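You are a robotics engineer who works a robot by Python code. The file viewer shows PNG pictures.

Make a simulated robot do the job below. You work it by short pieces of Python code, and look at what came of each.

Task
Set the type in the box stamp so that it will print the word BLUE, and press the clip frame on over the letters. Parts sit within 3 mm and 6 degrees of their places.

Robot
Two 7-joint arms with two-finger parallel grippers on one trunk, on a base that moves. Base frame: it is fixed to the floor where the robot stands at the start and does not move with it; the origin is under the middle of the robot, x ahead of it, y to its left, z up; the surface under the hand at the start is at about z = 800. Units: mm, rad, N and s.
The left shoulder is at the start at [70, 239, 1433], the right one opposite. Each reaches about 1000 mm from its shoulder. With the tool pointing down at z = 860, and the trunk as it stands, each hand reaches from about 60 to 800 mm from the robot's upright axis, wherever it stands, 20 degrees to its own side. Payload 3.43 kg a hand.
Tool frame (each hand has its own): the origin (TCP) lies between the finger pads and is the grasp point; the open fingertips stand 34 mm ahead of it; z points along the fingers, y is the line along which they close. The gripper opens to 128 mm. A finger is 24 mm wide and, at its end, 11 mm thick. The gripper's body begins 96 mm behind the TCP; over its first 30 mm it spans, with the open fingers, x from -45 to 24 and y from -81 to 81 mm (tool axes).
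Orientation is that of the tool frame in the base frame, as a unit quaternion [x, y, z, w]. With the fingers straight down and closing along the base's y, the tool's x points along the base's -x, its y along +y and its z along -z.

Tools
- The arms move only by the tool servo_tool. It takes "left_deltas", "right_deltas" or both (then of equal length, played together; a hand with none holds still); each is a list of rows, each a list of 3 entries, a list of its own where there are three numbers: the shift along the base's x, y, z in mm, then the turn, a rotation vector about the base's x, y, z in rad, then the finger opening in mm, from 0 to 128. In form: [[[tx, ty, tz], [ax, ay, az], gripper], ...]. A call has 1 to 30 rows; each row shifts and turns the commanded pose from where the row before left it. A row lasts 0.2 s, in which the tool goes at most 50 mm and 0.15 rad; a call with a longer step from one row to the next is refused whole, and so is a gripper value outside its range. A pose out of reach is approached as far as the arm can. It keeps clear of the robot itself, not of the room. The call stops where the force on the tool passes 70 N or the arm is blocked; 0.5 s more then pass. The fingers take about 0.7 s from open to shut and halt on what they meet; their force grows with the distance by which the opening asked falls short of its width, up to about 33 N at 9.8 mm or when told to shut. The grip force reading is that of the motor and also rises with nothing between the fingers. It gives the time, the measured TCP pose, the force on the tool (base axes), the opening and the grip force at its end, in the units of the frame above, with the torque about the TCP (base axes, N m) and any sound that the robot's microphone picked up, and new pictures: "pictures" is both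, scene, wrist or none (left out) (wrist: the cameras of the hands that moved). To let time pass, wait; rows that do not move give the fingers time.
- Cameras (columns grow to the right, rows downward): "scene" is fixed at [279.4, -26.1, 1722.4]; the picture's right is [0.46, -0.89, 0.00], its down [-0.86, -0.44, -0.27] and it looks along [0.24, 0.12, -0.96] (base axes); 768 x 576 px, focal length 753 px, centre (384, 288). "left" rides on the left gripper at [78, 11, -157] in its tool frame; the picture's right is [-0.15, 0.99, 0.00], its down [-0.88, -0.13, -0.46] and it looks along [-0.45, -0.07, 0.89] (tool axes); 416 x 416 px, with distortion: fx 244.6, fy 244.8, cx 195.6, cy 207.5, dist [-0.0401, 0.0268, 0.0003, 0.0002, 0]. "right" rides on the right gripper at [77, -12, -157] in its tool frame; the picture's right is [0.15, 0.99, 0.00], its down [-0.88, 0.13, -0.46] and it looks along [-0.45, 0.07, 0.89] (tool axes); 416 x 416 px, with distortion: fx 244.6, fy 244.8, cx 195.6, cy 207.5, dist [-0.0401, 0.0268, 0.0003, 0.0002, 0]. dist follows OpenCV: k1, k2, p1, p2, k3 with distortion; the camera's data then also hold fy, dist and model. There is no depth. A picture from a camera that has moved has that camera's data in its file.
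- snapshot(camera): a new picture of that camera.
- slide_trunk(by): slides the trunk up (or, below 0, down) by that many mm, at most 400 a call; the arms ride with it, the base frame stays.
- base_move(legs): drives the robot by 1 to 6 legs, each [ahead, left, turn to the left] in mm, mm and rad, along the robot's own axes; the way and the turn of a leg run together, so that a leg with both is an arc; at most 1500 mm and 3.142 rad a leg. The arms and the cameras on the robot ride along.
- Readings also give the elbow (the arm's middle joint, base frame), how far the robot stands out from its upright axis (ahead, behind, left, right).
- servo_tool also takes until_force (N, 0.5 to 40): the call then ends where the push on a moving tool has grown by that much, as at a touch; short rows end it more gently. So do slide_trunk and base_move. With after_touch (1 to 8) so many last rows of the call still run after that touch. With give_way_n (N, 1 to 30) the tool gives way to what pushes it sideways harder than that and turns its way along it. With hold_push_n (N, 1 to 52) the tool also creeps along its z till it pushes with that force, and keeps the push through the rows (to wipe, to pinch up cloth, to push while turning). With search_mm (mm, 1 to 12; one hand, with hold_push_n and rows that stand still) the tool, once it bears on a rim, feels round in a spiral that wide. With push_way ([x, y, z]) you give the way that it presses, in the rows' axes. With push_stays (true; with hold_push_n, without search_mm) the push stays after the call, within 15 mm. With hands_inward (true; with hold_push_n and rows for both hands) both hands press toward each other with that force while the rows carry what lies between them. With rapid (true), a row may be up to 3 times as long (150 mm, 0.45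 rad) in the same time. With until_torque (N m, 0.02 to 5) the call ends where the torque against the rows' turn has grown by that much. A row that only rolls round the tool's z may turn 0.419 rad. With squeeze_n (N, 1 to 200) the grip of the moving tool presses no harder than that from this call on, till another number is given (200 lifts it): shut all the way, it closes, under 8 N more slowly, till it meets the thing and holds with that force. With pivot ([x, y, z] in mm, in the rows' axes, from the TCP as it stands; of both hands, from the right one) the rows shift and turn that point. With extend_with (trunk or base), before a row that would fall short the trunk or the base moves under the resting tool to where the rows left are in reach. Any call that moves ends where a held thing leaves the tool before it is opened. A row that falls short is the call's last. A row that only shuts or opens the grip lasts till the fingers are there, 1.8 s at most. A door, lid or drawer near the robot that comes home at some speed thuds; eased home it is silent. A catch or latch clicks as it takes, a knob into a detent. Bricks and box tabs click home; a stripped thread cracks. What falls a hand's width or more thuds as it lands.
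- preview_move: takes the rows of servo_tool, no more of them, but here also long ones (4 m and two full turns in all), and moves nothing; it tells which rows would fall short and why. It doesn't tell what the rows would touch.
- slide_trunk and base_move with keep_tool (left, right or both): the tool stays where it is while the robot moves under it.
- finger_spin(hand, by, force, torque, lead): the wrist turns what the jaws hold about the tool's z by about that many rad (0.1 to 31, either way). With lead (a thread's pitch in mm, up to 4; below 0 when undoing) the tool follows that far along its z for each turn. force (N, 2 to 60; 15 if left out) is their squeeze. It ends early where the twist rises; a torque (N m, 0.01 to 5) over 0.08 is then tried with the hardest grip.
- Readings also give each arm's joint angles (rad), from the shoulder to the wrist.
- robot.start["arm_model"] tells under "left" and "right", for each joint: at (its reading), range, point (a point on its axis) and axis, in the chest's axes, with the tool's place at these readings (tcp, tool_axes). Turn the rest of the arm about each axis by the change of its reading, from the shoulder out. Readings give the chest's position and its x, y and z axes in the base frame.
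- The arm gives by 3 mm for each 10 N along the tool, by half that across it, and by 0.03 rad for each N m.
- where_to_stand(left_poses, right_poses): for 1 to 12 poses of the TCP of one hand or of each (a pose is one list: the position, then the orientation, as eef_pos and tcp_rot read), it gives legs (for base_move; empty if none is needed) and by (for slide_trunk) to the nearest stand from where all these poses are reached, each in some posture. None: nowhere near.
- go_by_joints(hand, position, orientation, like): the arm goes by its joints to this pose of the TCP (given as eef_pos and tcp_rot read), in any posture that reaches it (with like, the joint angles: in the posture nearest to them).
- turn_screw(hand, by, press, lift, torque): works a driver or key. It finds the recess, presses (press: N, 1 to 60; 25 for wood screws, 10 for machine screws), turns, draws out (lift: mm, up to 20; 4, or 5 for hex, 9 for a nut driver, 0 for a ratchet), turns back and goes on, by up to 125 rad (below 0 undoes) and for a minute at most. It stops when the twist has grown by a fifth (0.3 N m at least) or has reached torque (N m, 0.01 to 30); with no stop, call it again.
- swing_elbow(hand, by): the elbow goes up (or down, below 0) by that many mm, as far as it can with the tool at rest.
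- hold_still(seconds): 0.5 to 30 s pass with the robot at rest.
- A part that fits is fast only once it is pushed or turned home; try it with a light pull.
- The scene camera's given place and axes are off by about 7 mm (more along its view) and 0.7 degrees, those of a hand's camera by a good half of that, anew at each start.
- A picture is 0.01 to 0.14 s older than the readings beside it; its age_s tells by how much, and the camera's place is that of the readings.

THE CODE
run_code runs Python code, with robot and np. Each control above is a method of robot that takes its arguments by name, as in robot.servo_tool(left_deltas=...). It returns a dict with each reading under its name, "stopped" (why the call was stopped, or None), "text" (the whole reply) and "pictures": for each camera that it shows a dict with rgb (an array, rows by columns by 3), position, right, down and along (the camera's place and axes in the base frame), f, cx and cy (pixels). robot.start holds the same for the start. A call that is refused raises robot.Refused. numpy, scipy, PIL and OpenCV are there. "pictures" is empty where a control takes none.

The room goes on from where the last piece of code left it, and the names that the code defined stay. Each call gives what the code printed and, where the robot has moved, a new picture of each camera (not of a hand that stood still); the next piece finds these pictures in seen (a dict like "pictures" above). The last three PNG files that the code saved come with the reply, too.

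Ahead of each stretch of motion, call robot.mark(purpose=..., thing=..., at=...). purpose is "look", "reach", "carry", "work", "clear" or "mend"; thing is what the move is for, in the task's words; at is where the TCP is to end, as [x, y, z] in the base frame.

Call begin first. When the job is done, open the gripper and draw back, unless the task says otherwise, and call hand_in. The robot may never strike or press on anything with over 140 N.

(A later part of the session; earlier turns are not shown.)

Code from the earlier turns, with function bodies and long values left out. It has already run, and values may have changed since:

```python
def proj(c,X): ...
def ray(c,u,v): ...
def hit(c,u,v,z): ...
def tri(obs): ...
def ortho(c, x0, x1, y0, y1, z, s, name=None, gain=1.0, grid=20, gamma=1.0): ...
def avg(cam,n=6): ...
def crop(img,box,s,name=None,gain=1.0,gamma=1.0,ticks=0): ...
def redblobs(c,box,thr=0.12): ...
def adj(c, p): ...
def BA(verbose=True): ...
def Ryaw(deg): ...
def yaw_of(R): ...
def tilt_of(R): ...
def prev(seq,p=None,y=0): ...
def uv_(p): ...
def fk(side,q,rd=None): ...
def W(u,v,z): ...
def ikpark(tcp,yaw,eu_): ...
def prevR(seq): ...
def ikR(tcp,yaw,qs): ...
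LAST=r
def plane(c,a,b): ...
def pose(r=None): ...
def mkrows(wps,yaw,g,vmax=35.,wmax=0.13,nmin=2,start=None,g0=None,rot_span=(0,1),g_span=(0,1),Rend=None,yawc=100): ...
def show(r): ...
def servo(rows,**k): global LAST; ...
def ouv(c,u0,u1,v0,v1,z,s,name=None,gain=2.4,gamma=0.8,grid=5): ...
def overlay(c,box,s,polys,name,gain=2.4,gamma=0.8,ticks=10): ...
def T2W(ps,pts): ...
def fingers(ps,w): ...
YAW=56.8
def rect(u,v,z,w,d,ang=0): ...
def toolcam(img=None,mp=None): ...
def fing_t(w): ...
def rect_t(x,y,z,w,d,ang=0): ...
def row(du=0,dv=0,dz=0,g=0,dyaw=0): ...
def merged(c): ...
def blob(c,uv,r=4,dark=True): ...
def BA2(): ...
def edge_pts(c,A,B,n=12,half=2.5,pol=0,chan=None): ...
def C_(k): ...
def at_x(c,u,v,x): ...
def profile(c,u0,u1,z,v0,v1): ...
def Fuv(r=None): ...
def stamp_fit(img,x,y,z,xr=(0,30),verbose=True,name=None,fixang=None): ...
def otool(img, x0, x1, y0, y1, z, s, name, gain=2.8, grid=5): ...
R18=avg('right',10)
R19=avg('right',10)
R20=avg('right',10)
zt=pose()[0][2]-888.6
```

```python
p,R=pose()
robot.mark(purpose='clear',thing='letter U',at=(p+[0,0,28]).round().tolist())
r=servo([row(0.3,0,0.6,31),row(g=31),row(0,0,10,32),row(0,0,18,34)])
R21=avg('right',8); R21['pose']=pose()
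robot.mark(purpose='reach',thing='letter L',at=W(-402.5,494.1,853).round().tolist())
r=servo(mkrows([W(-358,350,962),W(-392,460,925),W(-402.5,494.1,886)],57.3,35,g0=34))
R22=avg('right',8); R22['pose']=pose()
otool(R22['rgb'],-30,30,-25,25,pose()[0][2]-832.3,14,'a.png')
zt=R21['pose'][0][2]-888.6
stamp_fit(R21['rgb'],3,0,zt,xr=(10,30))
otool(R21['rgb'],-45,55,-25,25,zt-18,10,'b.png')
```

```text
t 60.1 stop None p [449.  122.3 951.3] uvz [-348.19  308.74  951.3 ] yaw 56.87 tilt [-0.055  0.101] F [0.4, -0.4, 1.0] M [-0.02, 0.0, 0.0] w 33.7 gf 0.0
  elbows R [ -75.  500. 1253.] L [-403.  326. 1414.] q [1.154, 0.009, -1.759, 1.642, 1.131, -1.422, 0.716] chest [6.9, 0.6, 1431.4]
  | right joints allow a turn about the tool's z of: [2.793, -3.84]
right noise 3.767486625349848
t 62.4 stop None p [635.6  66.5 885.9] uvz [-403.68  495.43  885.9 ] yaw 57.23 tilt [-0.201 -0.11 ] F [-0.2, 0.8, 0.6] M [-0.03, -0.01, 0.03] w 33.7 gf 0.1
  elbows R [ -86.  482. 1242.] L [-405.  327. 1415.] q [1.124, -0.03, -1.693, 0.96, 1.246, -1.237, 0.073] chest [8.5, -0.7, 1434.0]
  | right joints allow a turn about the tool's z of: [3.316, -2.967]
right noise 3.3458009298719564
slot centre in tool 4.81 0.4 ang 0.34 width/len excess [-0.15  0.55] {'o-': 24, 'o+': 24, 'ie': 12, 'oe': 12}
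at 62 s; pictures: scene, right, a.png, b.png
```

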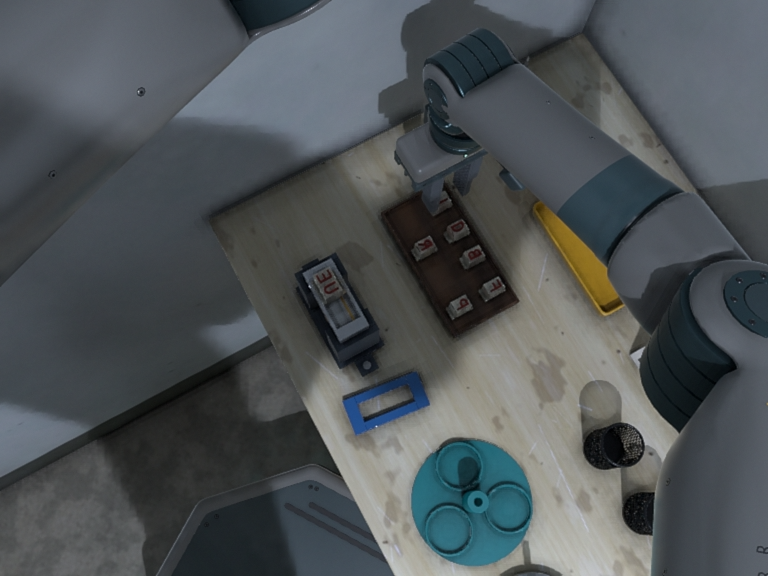

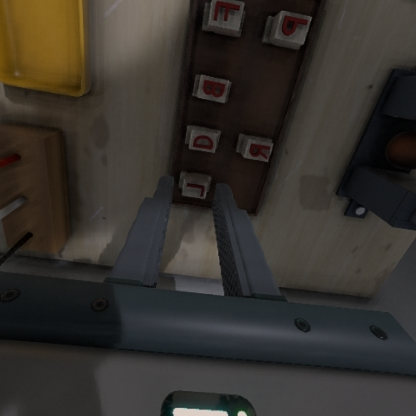

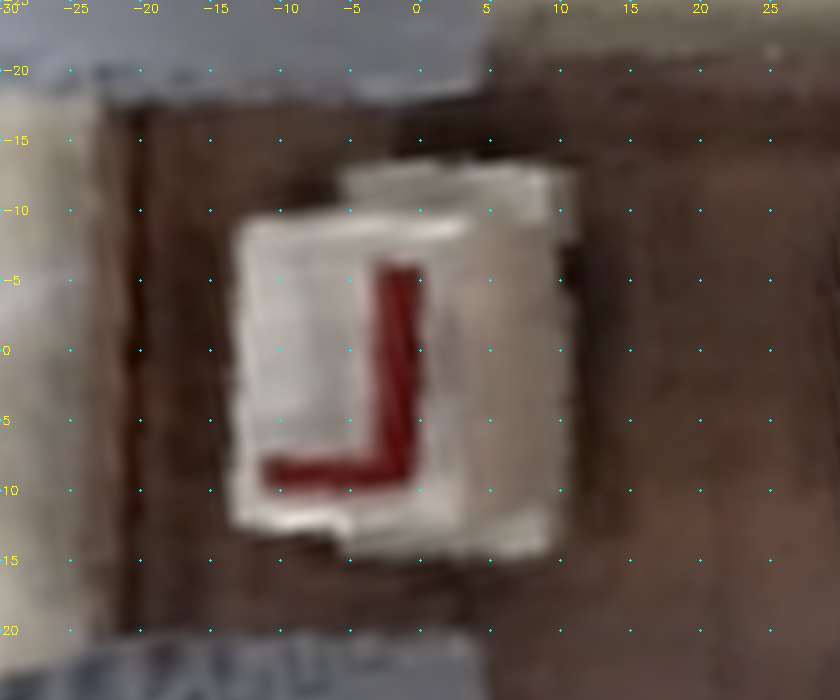

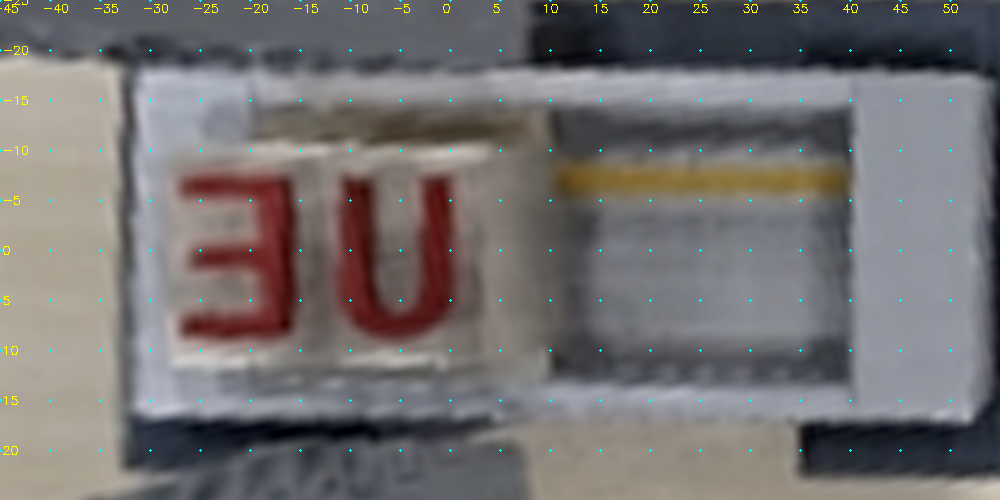

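```python
r=servo([row(0.5,-1.0,-8,34),row(0.3,-0.6,-12,33),row(0,0,-10,33),row(0,0,-3.5,33)])
R23=avg('right',8); R23['pose']=pose()
otool(R23['rgb'],-30,30,-25,25,20,14,'a.png')
```

```text
t 64.3 stop None p [631.5  66.3 854.7] uvz [-401.26  492.11  854.7 ] yaw 57.23 tilt [-0.046 -0.155] F [-0.3, -0.2, 0.8] M [-0.01, -0.04, 0.03] w 33.7 gf 0.1
  elbows R [ -89.  474. 1229.] L [-404.  321. 1416.] q [1.091, -0.054, -1.728, 0.89, 1.25, -1.182, 0.047] chest [6.3, -1.2, 1430.3]
  | right joints allow a turn about the tool's z of: [3.142, -2.967]
right noise 1.7143691540151411
at 64 s; pictures: scene, right, a.png
```

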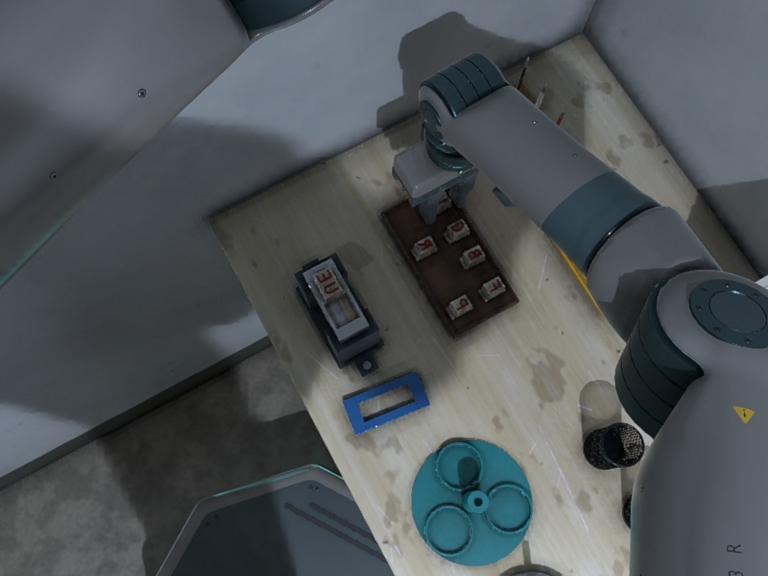

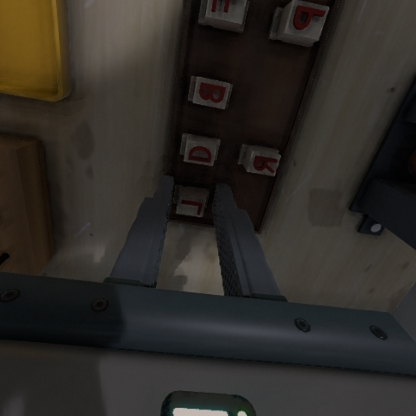

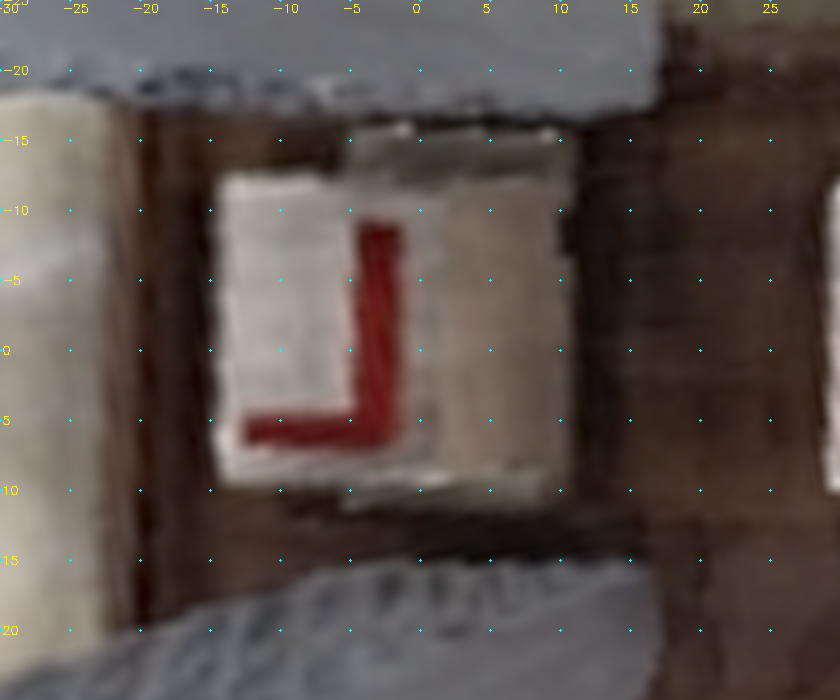

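```python
r=servo([row(-0.6,1.3,-1.2,30),row(g=10)])
R24=avg('right',8); R24['pose']=pose()
otool(R24['rgb'],-30,30,-25,25,20,14,'a.png')
ok=19.5<LAST['right_width']<23 and LAST['right_gripper_force']>25
if ok:
    p,_=pose()
    robot.mark(purpose='carry',thing='letter L',at=W(-330.5,309.4,926).round().tolist())
    r=servo(mkrows([p+[0,0,28],W(-385,450,940),W(-340,355,968),W(-327,309.4,958)],YAW,10,g0=10,vmax=32))
    R25=avg('right',10); R25['pose']=pose()
    zt=pose()[0][2]-888.6
    sx,sy,sa=stamp_fit(R25['rgb'],-343.8-uv_(pose()[0])[0],uv_(pose()[0])[1]-309.5,zt,xr=(22,30))
    otool(R25['rgb'],-60,40,-25,25,zt,10,'b.png')
```

```text
t 65.0 stop None p [633.2  65.3 853.6] uvz [-401.36  494.08  853.6 ] yaw 57.23 tilt [-0.046 -0.155] F [-1.8, 0.1, 2.9] M [0.03, -0.01, 0.0] w 20.5 gf 32.6
  elbows R [ -90.  472. 1228.] L [-404.  321. 1416.] q [1.089, -0.056, -1.726, 0.881, 1.251, -1.182, 0.038] chest [6.0, -0.2, 1431.6]
  | right joints allow a turn about the tool's z of: [3.142, -2.967]
right noise 2.2824557012928106
t 67.8 stop None p [435.9 104.8 958. ] uvz [-326.38  307.36  958.  ] yaw 56.82 tilt [-0.21   0.147] F [-0.4, 0.2, -0.3] M [0.01, -0.05, 0.02] w 20.5 gf 33.0
  elbows R [ -65.  512. 1258.] L [-404.  321. 1416.] q [1.164, 0.047, -1.768, 1.726, 1.131, -1.435, 0.757] chest [6.1, -0.5, 1430.9]
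  | right joints allow a turn about the tool's z of: [2.793, -3.84]
right noise 2.9202286476053754
slot centre in tool -17.27 -0.89 ang 0.33 width/len excess [-0.11 -0.44] {'o-': 24, 'o+': 24, 'ie': 12, 'oe': 12}
at 68 s; pictures: scene, right, a.png, b.png
```

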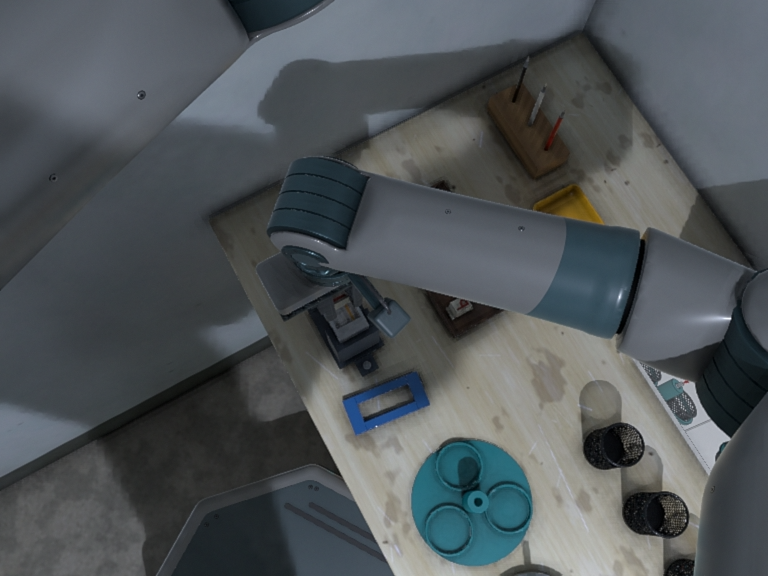

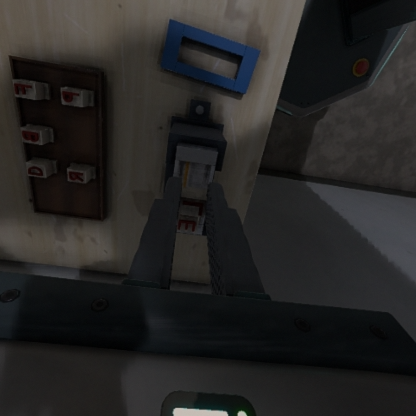

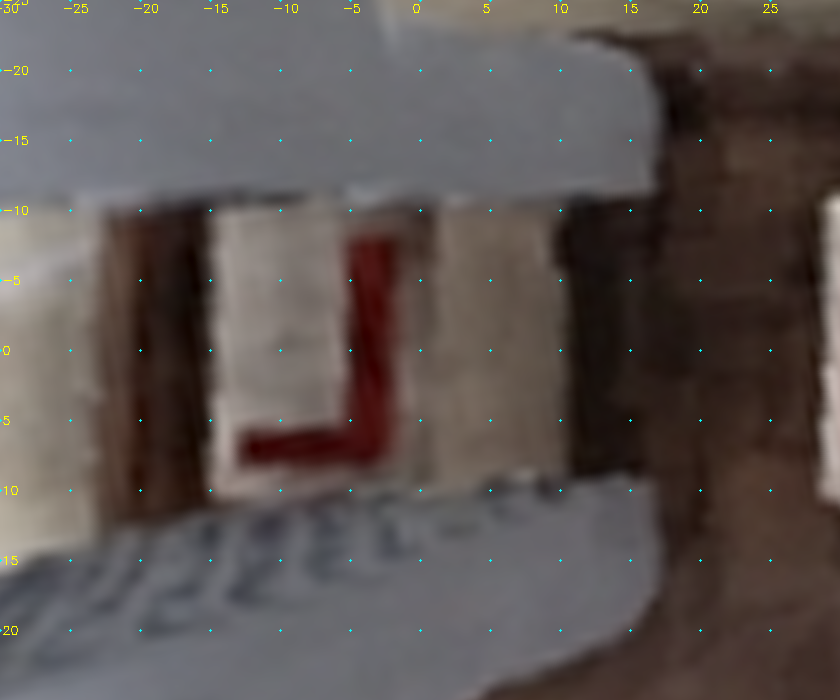

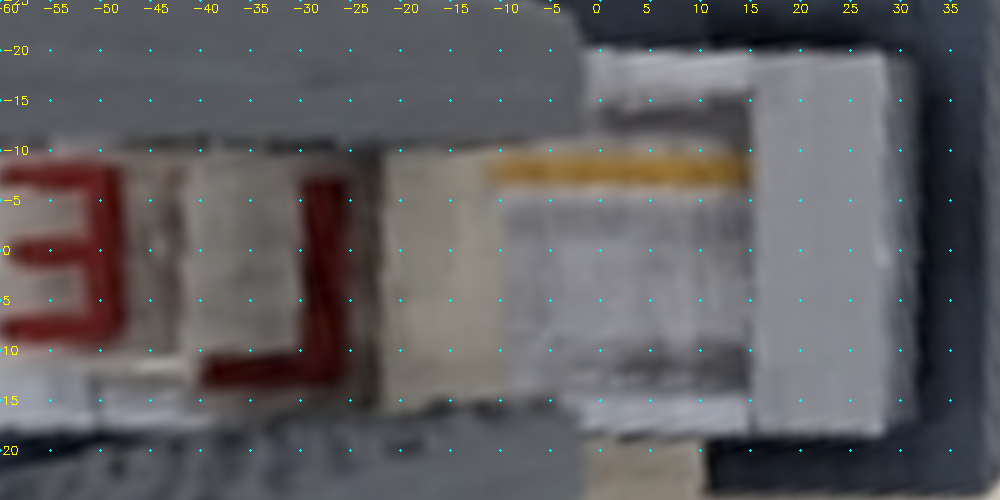

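```python
r=servo([row(0,0.6,-5,10),row(0,0.3,-10,10),row(0,0,-6,10)])
R26=avg('right',10); R26['pose']=pose()
zt=pose()[0][2]-888.6
sx,sy,sa=stamp_fit(R26['rgb'],-17,0,zt,xr=(26,30))
otool(R26['rgb'],-60,40,-25,25,zt,10,'b.png')
```

```text
t 68.9 stop None p [438.5 103.  937.3] uvz [-326.29  310.52  937.3 ] yaw 56.82 tilt [-0.163  0.302] F [-0.2, -0.3, 0.1] M [0.01, 0.0, -0.01] w 20.5 gf 32.8
  elbows R [ -62.  507. 1246.] L [-404.  321. 1416.] q [1.136, 0.047, -1.784, 1.688, 1.105, -1.405, 0.733] chest [6.2, -0.6, 1430.9]
  | right joints allow a turn about the tool's z of: [2.967, -3.84]
right noise 2.2486791205011096
slot centre in tool -16.72 1.55 ang 0.19 width/len excess [-0.08 -0.42] {'o-': 24, 'o+': 24, 'ie': 12, 'oe': 12}
at 69 s; pictures: scene, right, b.png
```

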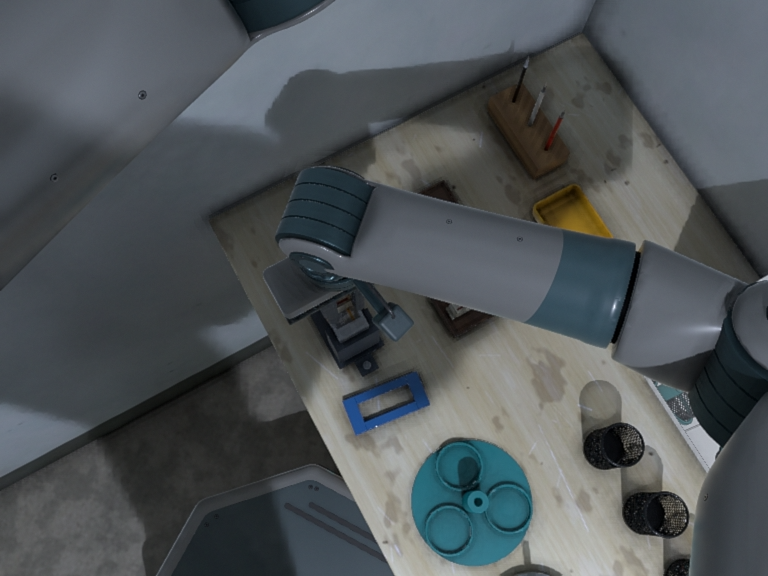

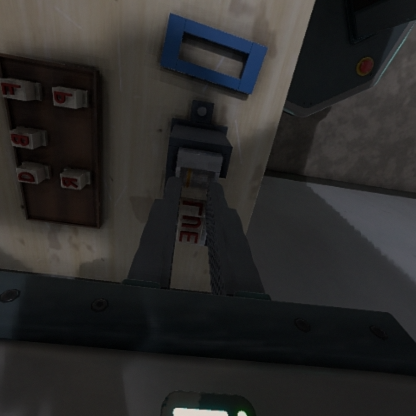

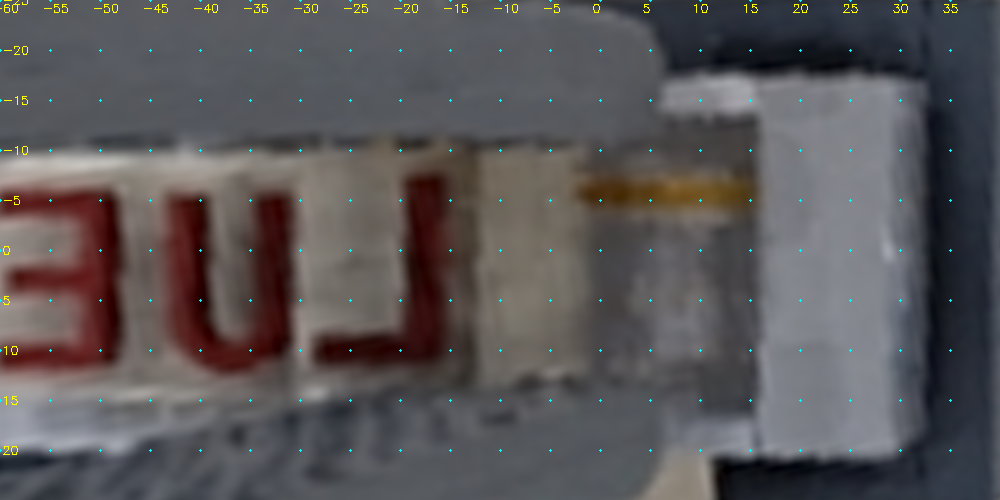

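```python
r=servo([row(0,-1.4,-2,10)])
R27=avg('right',10); R27['pose']=pose()
zt=pose()[0][2]-888.6
sx,sy,sa=stamp_fit(R27['rgb'],-16.5,0,zt,xr=(26,30))
otool(R27['rgb'],-60,40,-25,25,zt,10,'b.png')
```

```text
t 69.5 stop None p [437.7 104.8 935.5] uvz [-327.36  308.87  935.5 ] yaw 56.82 tilt [-0.163  0.302] F [-0.6, 0.3, 0.5] M [0.01, 0.02, -0.01] w 20.5 gf 33.3
  elbows R [ -59.  505. 1241.] L [-404.  321. 1416.] q [1.133, 0.045, -1.785, 1.686, 1.101, -1.405, 0.735] chest [6.2, -0.6, 1430.8]
  | right joints allow a turn about the tool's z of: [2.967, -3.84]
right noise 2.111109510264304
slot centre in tool -16.45 -0.98 ang 1.45 width/len excess [-0.06  0.21] {'o-': 24, 'o+': 24, 'ie': 12, 'oe': 12}
at 69 s; pictures: scene, b.png
```

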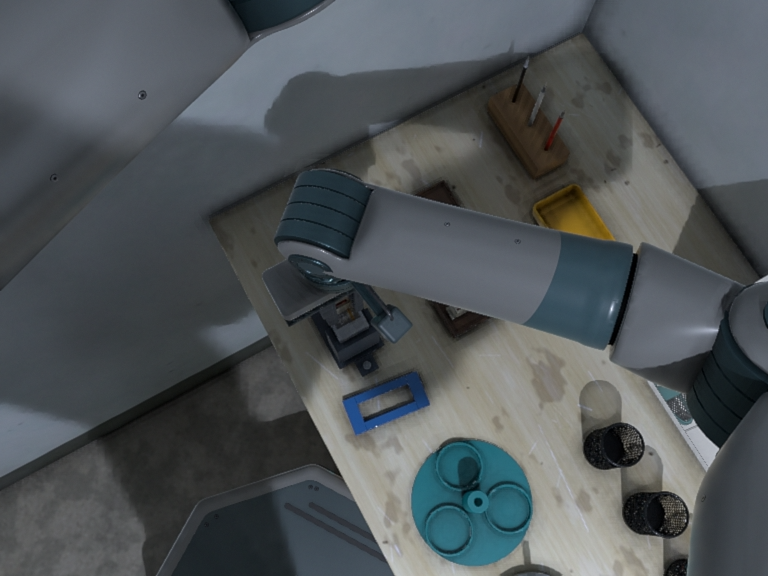

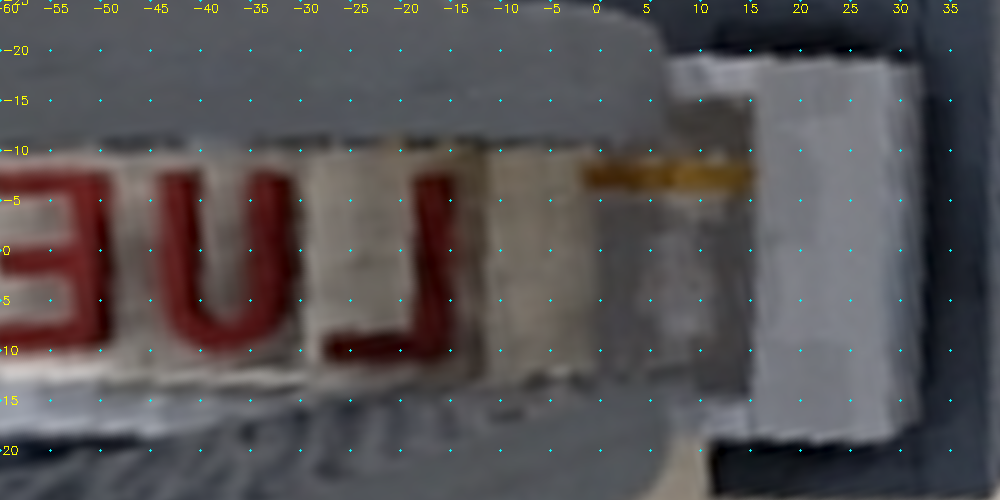

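```python
def stamp_y(img,x,y,z,xr=(26,44)):
    c=toolcam(img); o=[]
    for sg in (-1,1):
        pts=edge_pts(c,np.array([x+xr[0],y+sg*19.15,z]),np.array([x+xr[1],y+sg*19.15,z]),16,2.2); o.append(np.median([hit(c,*q,z)[1] for q in pts]))
    pts=edge_pts(c,np.array([x+32.3,y-5,z]),np.array([x+32.3,y+13,z]),12,2.2); xe=np.median([hit(c,*q,z)[0] for q in pts])
    print('mid y %.2f width %.2f right wall x %.2f'%(np.mean(o),o[1]-o[0],xe)); return np.mean(o),xe
stamp_y(R27['rgb'],-16.5,0,zt)
r=servo([row(0,0,-2.1,10)]*4+[row(g=10)]*2,until_force=8)
print('F uvz',Fuv())
R28=avg('right',10); R28['pose']=pose()
zt=pose()[0][2]-888.6
stamp_y(R28['rgb'],-16.5,0,zt,xr=(32,44))
otool(R28['rgb'],-60,40,-25,25,zt-18,10,'b.png')
```

```text
mid y -0.04 width 38.21 right wall x 15.58
t 70.8 stop None p [437.6 104.4 927.3] uvz [-326.97  309.    927.3 ] yaw 56.82 tilt [-0.163  0.302] F [1.6, 0.2, 2.8] M [-0.05, -0.04, 0.0] w 20.5 gf 32.9
  elbows R [ -59.  503. 1240.] L [-404.  321. 1416.] q [1.122, 0.042, -1.791, 1.67, 1.091, -1.396, 0.728] chest [5.7, -0.8, 1430.9]
  | right joints allow a turn about the tool's z of: [2.967, -3.84]
F uvz [-1.   1.2  2.8]
right noise 2.5492419077352086
mid y 0.20 width 38.06 right wall x 16.27
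at 71 s; pictures: scene, right, b.png
```

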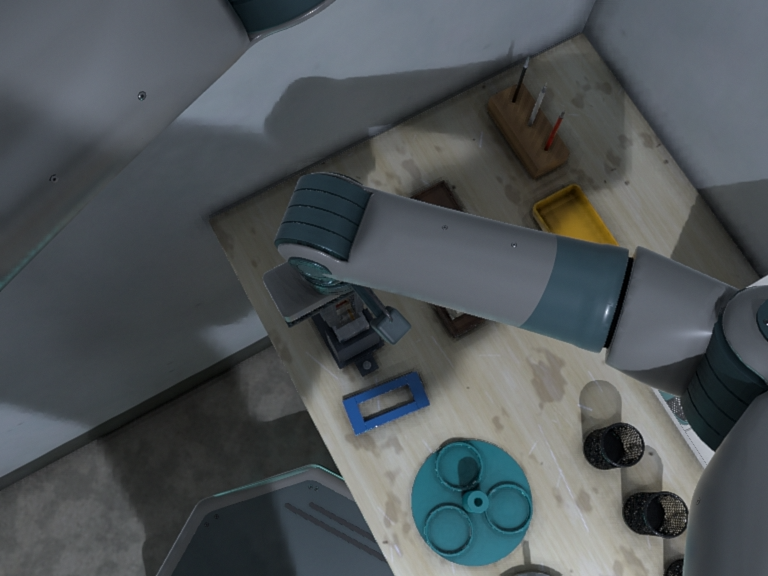

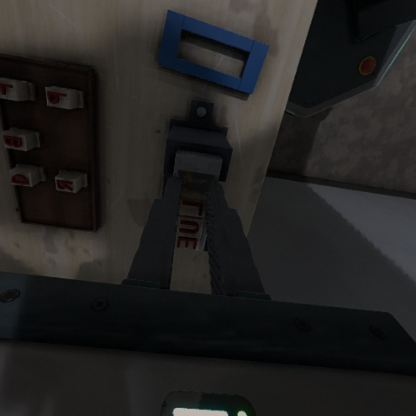

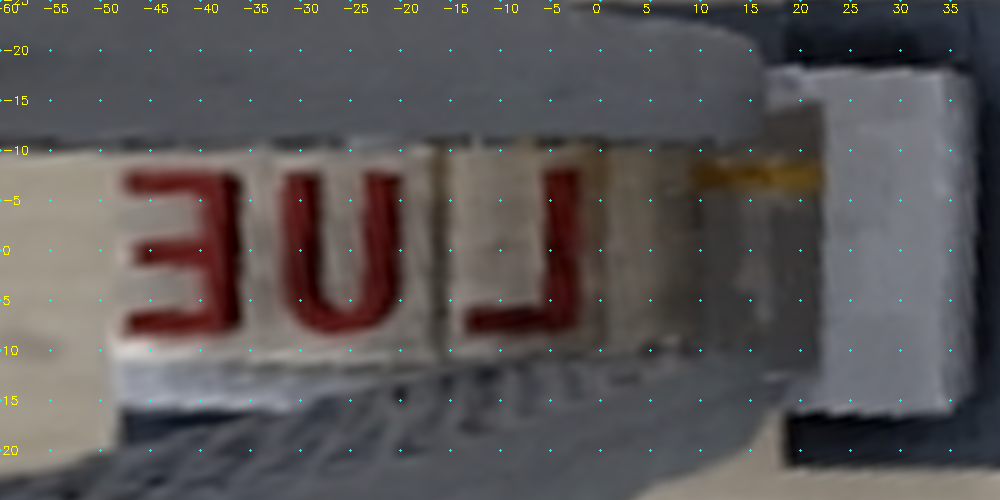

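```python
robot.mark(purpose='work',thing='letter L',at=W(-330,309.3,927).round().tolist())
r=servo([row(-1.4,0,0.5,10),row(-1.4,0,0,10),row(-1.0,0,0,10),row(g=10),row(g=10)])
print('F uvz',Fuv())
R29=avg('right',10); R29['pose']=pose()
zt=pose()[0][2]-888.6
stamp_y(R29['rgb'],-13.5,0,zt,xr=(32,44))
otool(R29['rgb'],-60,40,-25,25,zt-18,10,'b.png')
```

```text
t 71.9 stop None p [439.3 106.9 927.2] uvz [-329.99  309.06  927.2 ] yaw 56.97 tilt [-0.256 -0.009] F [-2.9, -4.0, 3.5] M [-0.14, 0.05, 0.0] w 20.5 gf 32.8
  elbows R [ -61.  501. 1238.] L [-404.  321. 1416.] q [1.122, 0.033, -1.789, 1.655, 1.1, -1.398, 0.717] chest [5.8, 0.0, 1431.0]
  | right joints allow a turn about the tool's z of: [2.967, -3.84]
F uvz [ 4.9 -0.2  3.5]
right noise 2.144917824375803
mid y 0.18 width 38.02 right wall x 18.50
at 72 s; pictures: scene, b.png
```

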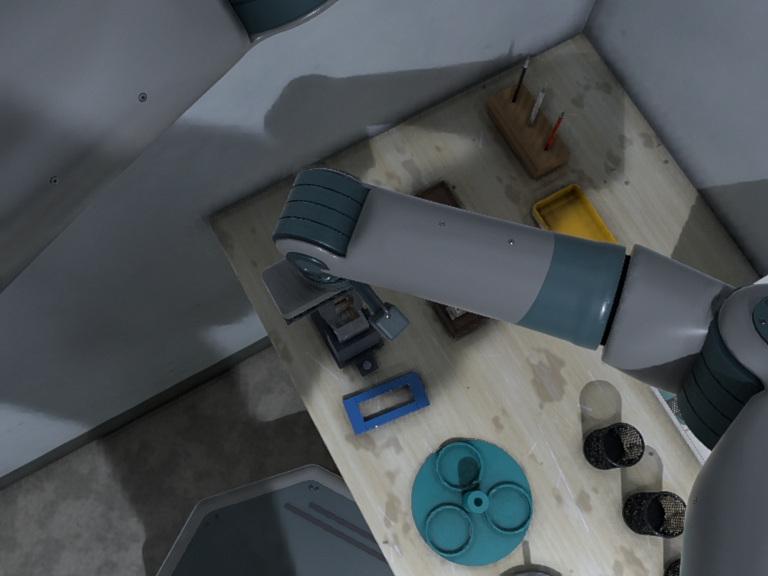

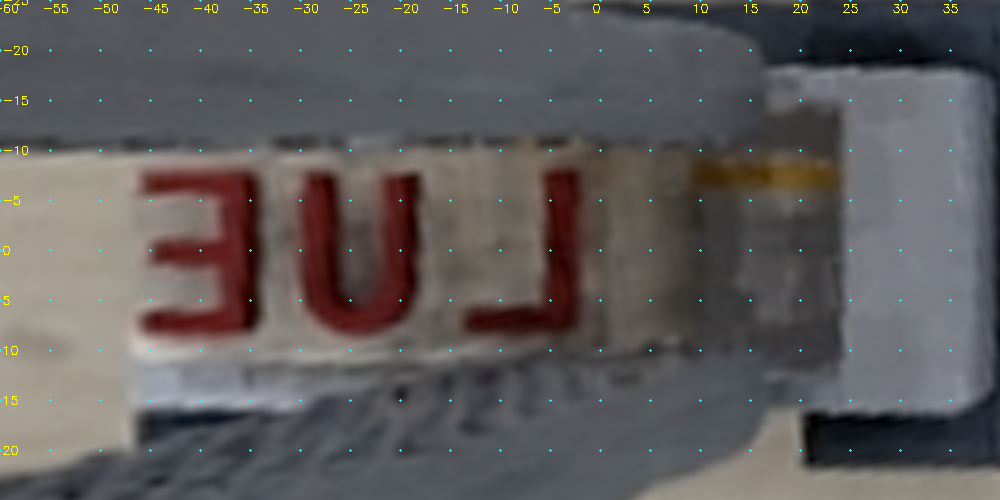

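```python
p,R=pose()
robot.mark(purpose='clear',thing='letter L',at=(p+[0,0,28]).round().tolist())
r=servo([row(0.7,0,0.5,20.5),row(0.2,0,0,31),row(0,0,10,32),row(0,0,18,34)])
R30=avg('right',10); R30['pose']=pose()
robot.mark(purpose='reach',thing='letter B',at=W(-317.8,493.2,853).round().tolist())
r=servo(mkrows([W(-328,350,962),W(-320,460,925),W(-317.8,493.2,886)],56.5,34,g0=34))
R31=avg('right',8); R31['pose']=pose()
otool(R31['rgb'],-30,30,-25,25,pose()[0][2]-832.3,14,'a.png')
zt=R30['pose'][0][2]-888.6
stamp_y(R30['rgb'],-13.5,0,zt)
otool(R30['rgb'],-65,40,-25,25,zt-18,10,'b.png')
```

```text
t 74.5 stop None p [440.5 107.4 954.1] uvz [-331.07  309.79  954.1 ] yaw 56.97 tilt [-0.155  0.046] F [-0.1, -0.8, -0.4] M [0.0, 0.01, -0.01] w 33.7 gf 0.1
  elbows R [ -62.  509. 1250.] L [-404.  321. 1416.] q [1.154, 0.042, -1.761, 1.705, 1.124, -1.435, 0.742] chest [6.2, -0.3, 1430.0]
  | right joints allow a turn about the tool's z of: [2.793, -3.84]
right noise 2.1200808513842215
t 76.9 stop None p [586.2  -6.7 886.3] uvz [-315.38  494.18  886.3 ] yaw 56.31 tilt [0.256 0.007] F [-0.4, 0.1, -0.5] M [0.02, 0.0, -0.03] w 33.7 gf 0.0
  elbows R [  -2.  540. 1244.] L [-404.  321. 1416.] q [1.131, 0.206, -1.74, 1.36, 1.175, -1.243, 0.272] chest [7.3, -1.4, 1429.8]
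  | right joints allow a turn about the tool's z of: [3.491, -3.316]
right noise 2.267001520824604
mid y 0.47 width 38.00 right wall x 19.13
at 77 s; pictures: scene, right, a.png, b.png
```

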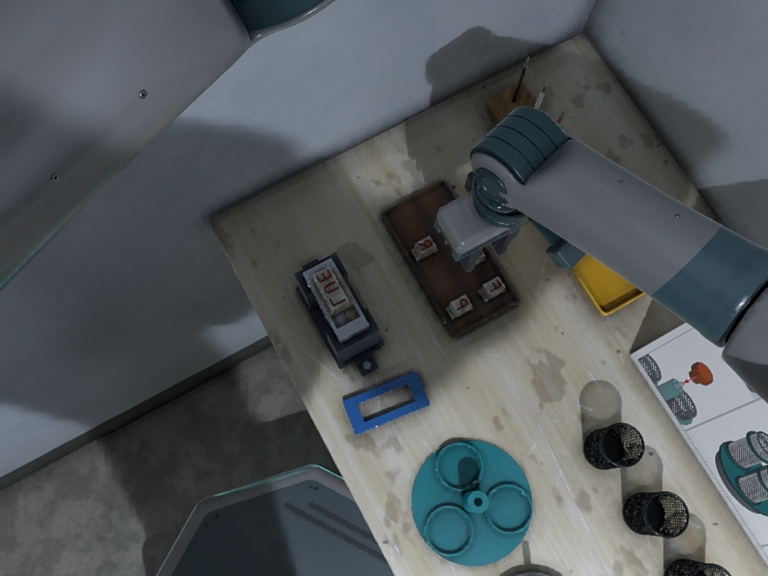

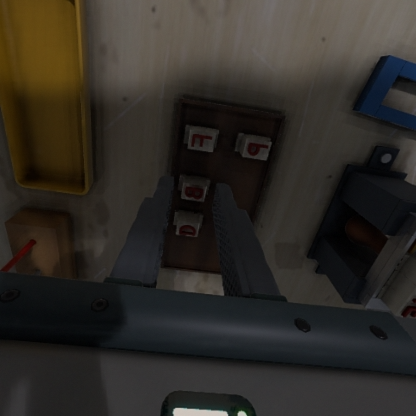

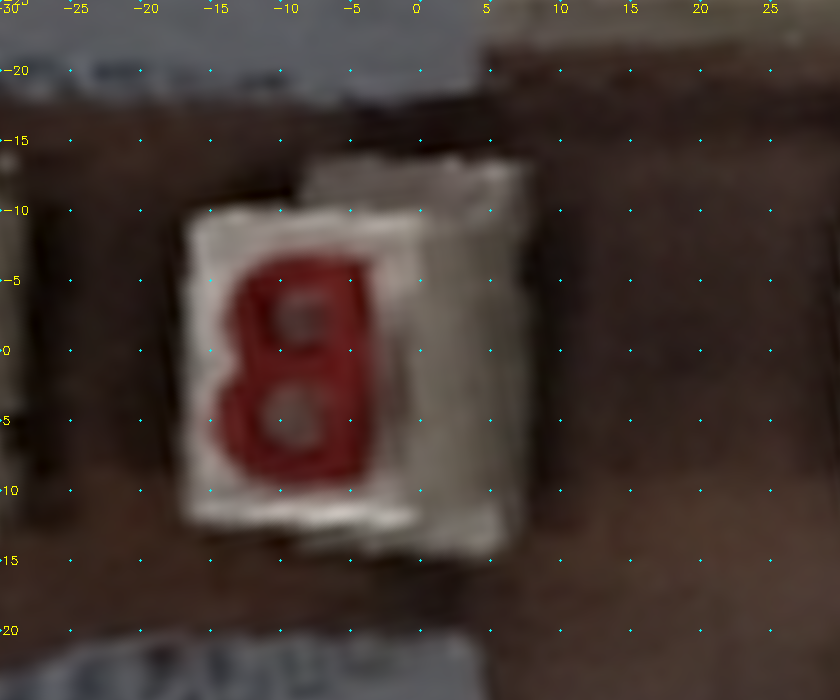

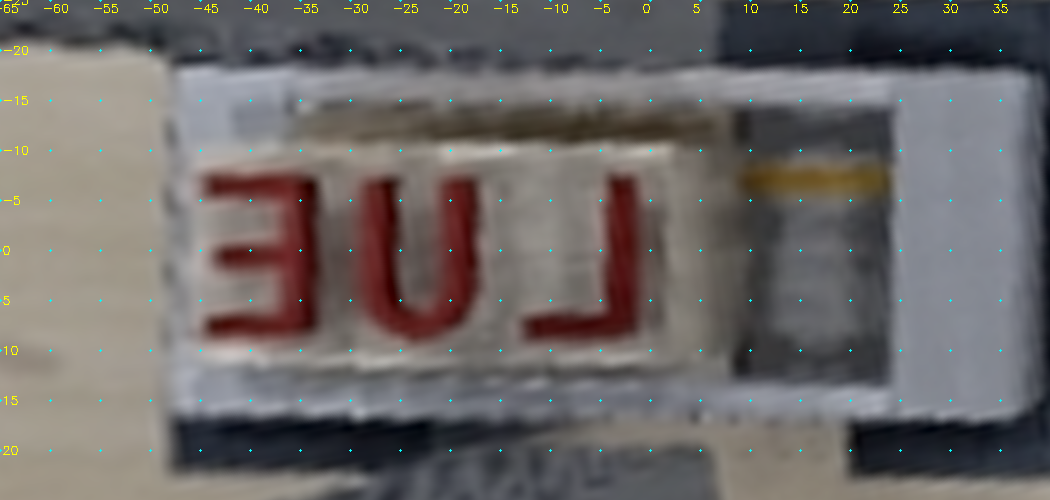

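```python
r=servo([row(-1.2,-0.3,-8,33.7),row(-0.6,0,-12,33.7),row(0,0,-10,33.7),row(0,0,-3.8,33.7)])
R32=avg('right',8); R32['pose']=pose()
otool(R32['rgb'],-30,30,-25,25,20,14,'a.png')
```

```text
t 78.2 stop None p [585.8  -3.5 853. ] uvz [-317.83  492.09  853.  ] yaw 56.31 tilt [0.101 0.054] F [-0.9, 0.7, -0.3] M [-0.01, 0.03, 0.0] w 33.7 gf 0.0
  elbows R [ -10.  527. 1228.] L [-404.  321. 1416.] q [1.096, 0.173, -1.766, 1.267, 1.171, -1.189, 0.237] chest [8.5, -0.3, 1430.1]
  | right joints allow a turn about the tool's z of: [3.491, -3.316]
right noise 2.8260650935843223
at 78 s; pictures: scene, right, a.png
```

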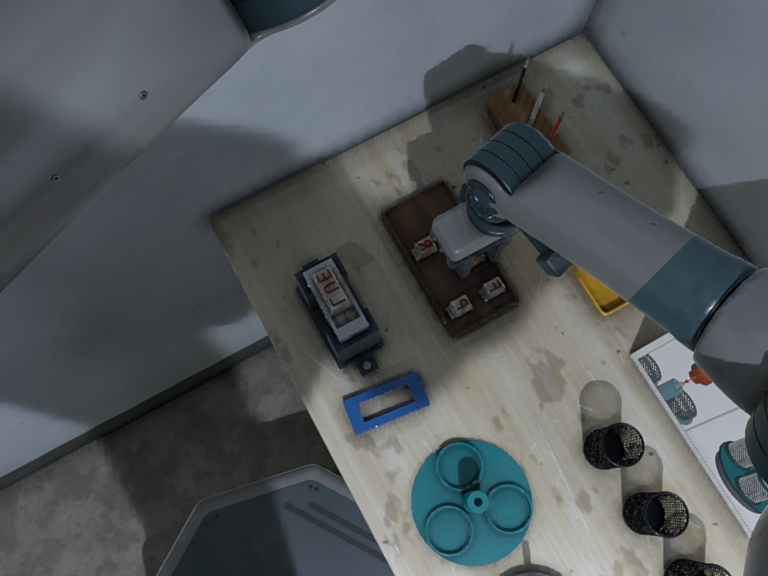

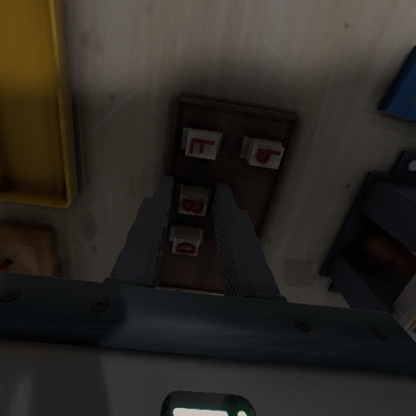

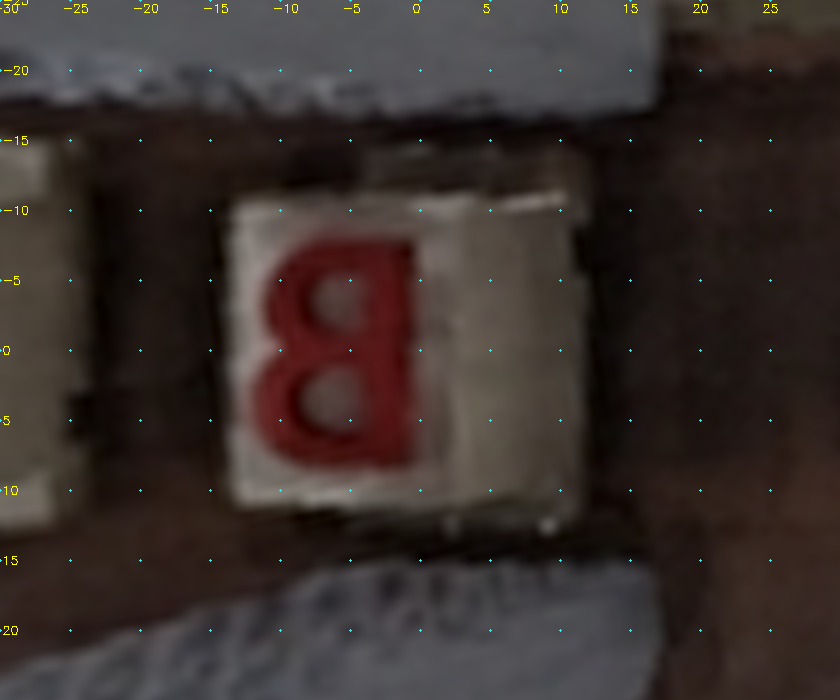

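```python
r=servo([row(0.4,0,0,30),row(g=10)])
R33=avg('right',8); R33['pose']=pose()
otool(R33['rgb'],-30,30,-25,25,20.5,14,'a.png',gain=3.5)
ok=19.5<LAST['right_width']<23 and LAST['right_gripper_force']>25
if ok:
    p,_=pose()
    robot.mark(purpose='carry',thing='letter B',at=W(-314.3,309.4,927).round().tolist())
    r=servo(mkrows([p+[0,0,28],W(-317,450,940),W(-315,355,968),W(-313.8,309.4,957)],YAW,10,g0=10,vmax=32))
    R34=avg('right',10); R34['pose']=pose()
    zt=pose()[0][2]-888.6
    stamp_y(R34['rgb'],-343.8-uv_(pose()[0])[0],uv_(pose()[0])[1]-309.5,zt,xr=(33,44))
    otool(R34['rgb'],-75,30,-25,25,zt,10,'b.png')
```

```text
t 78.9 stop None p [586.   -3.2 852.2] uvz [-318.19  492.1   852.2 ] yaw 56.46 tilt [0. 0.] F [0.6, -0.7, -0.4] M [0.0, -0.01, -0.01] w 21.0 gf 32.9
  elbows R [ -11.  530. 1229.] L [-404.  321. 1416.] q [1.094, 0.175, -1.766, 1.271, 1.169, -1.189, 0.239] chest [8.5, -0.4, 1430.1]
  | right joints allow a turn about the tool's z of: [3.491, -3.316]
right noise 2.1444283539823203
t 81.5 stop None p [428.7  94.3 959.9] uvz [-313.65  307.09  959.9 ] yaw 56.46 tilt [ 0.155 -0.047] F [-0.3, 0.3, -0.4] M [0.04, 0.05, -0.01] w 21.0 gf 32.8
  elbows R [ -55.  516. 1252.] L [-404.  321. 1416.] q [1.159, 0.07, -1.766, 1.773, 1.114, -1.45, 0.789] chest [8.1, 0.1, 1430.5]
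  | right joints allow a turn about the tool's z of: [2.618, -3.84]
right noise 1.8370867804538558
mid y -1.02 width 38.25 right wall x 1.69
at 82 s; pictures: scene, right, a.png, b.png
```

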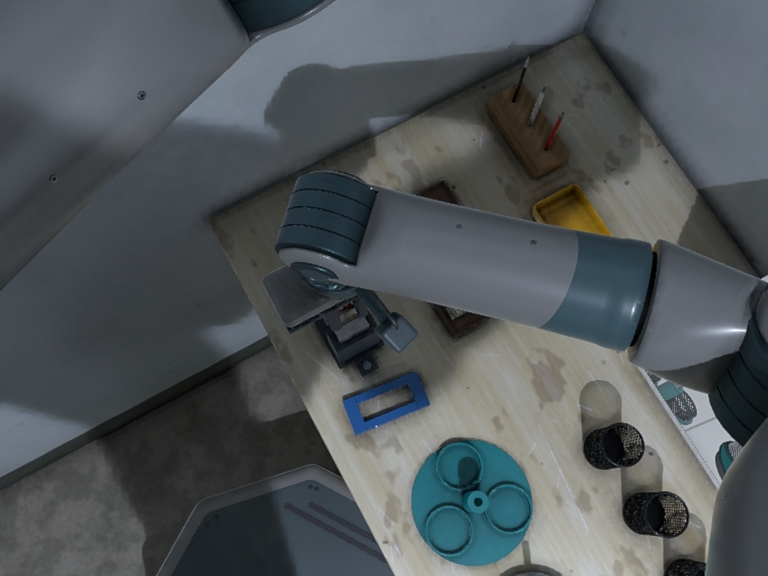

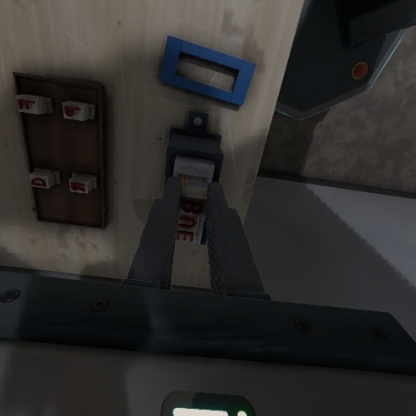

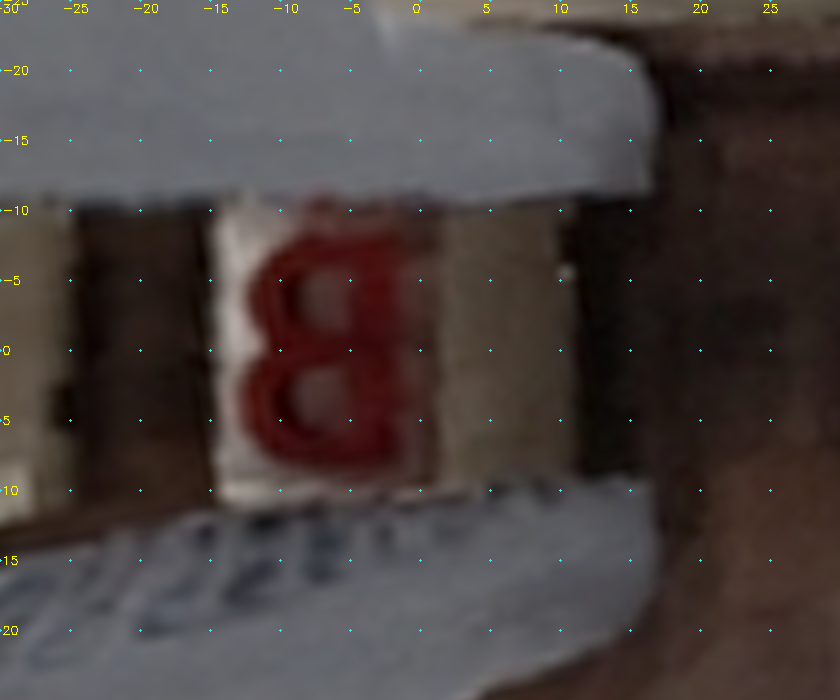

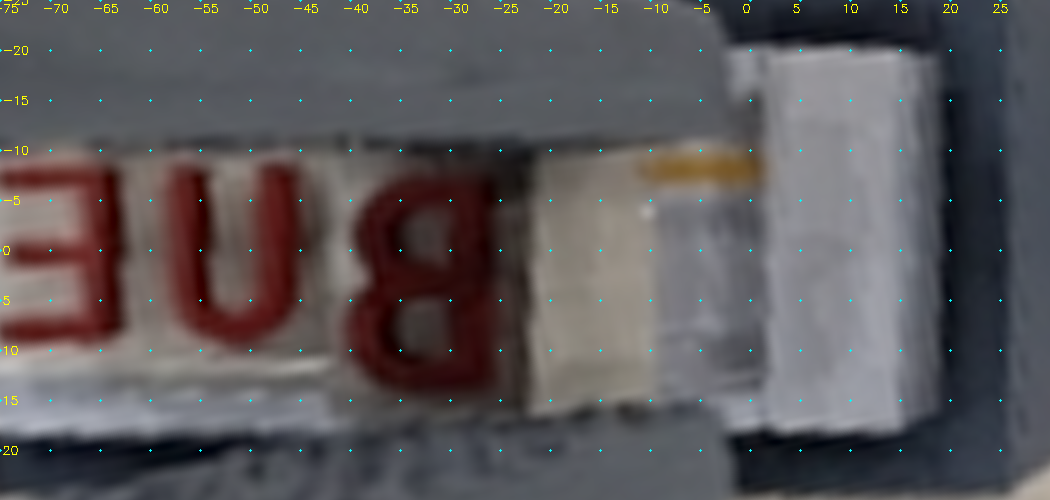

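```python
r=servo([row(1.0,0.2,-4,10,0.2),row(0,0,-6,10),row(0,0,-6,10),row(0,0,-6,10)],until_force=8)
R35=avg('right',12); R35['pose']=pose()
zt=pose()[0][2]-888.6
stamp_y(R35['rgb'],-31,0,zt,xr=(39,45))
otool(R35['rgb'],-75,30,-25,25,zt,10,'b.png',gain=3.2)
```

```text
t 83.0 stop None p [429.5  92.3 936.8] uvz [-312.41  308.85  936.8 ] yaw 56.97 tilt [-0.101 -0.055] F [0.0, 0.3, -0.1] M [0.02, 0.03, 0.0] w 21.0 gf 33.0
  elbows R [ -53.  510. 1242.] L [-404.  321. 1416.] q [1.127, 0.07, -1.787, 1.737, 1.086, -1.422, 0.759] chest [8.2, -0.0, 1430.5]
  | right joints allow a turn about the tool's z of: [2.793, -4.014]
right noise 2.107103199828414
mid y -0.46 width 38.16 right wall x 0.40
at 83 s; pictures: scene, right, b.png
```

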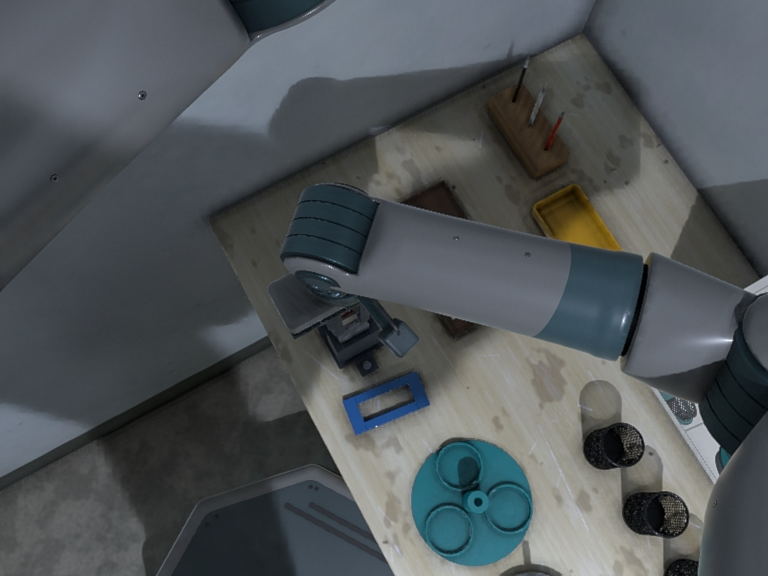

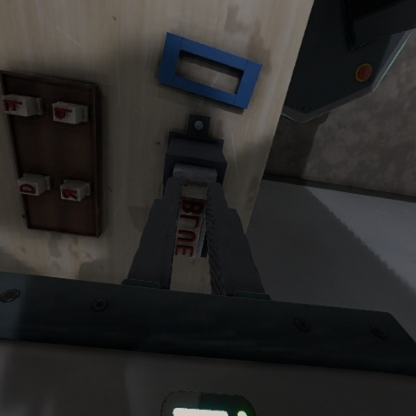

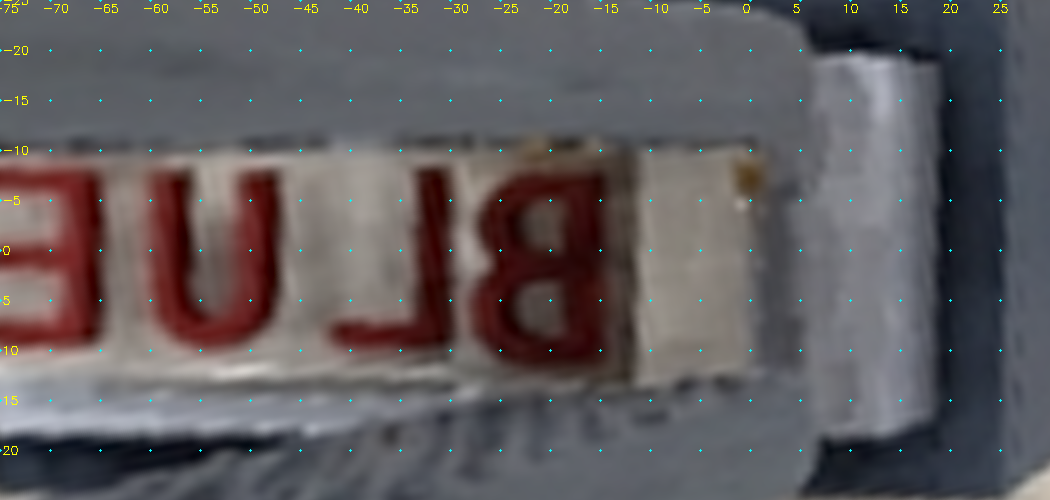

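```python
r=servo([row(-1.6,0.3,-1.8,10)])
R36=avg('right',12); R36['pose']=pose()
zt=pose()[0][2]-888.6
stamp_y(R36['rgb'],-29.7,0,zt,xr=(39,45))
otool(R36['rgb'],-40,30,-25,25,zt,14,'b.png',gain=3.2)
```

```text
t 83.7 stop None p [430.7  94.1 934.3] uvz [-314.58  308.87  934.3 ] yaw 56.97 tilt [-0.101 -0.055] F [1.1, -0.4, 0.3] M [0.02, -0.02, -0.02] w 21.0 gf 33.5
  elbows R [ -53.  510. 1242.] L [-404.  321. 1416.] q [1.126, 0.068, -1.787, 1.728, 1.086, -1.419, 0.752] chest [8.2, -0.0, 1430.5]
  | right joints allow a turn about the tool's z of: [2.793, -3.84]
right noise 2.3774509468494047
mid y 0.90 width 37.90 right wall x 2.51
at 84 s; pictures: scene, b.png
```

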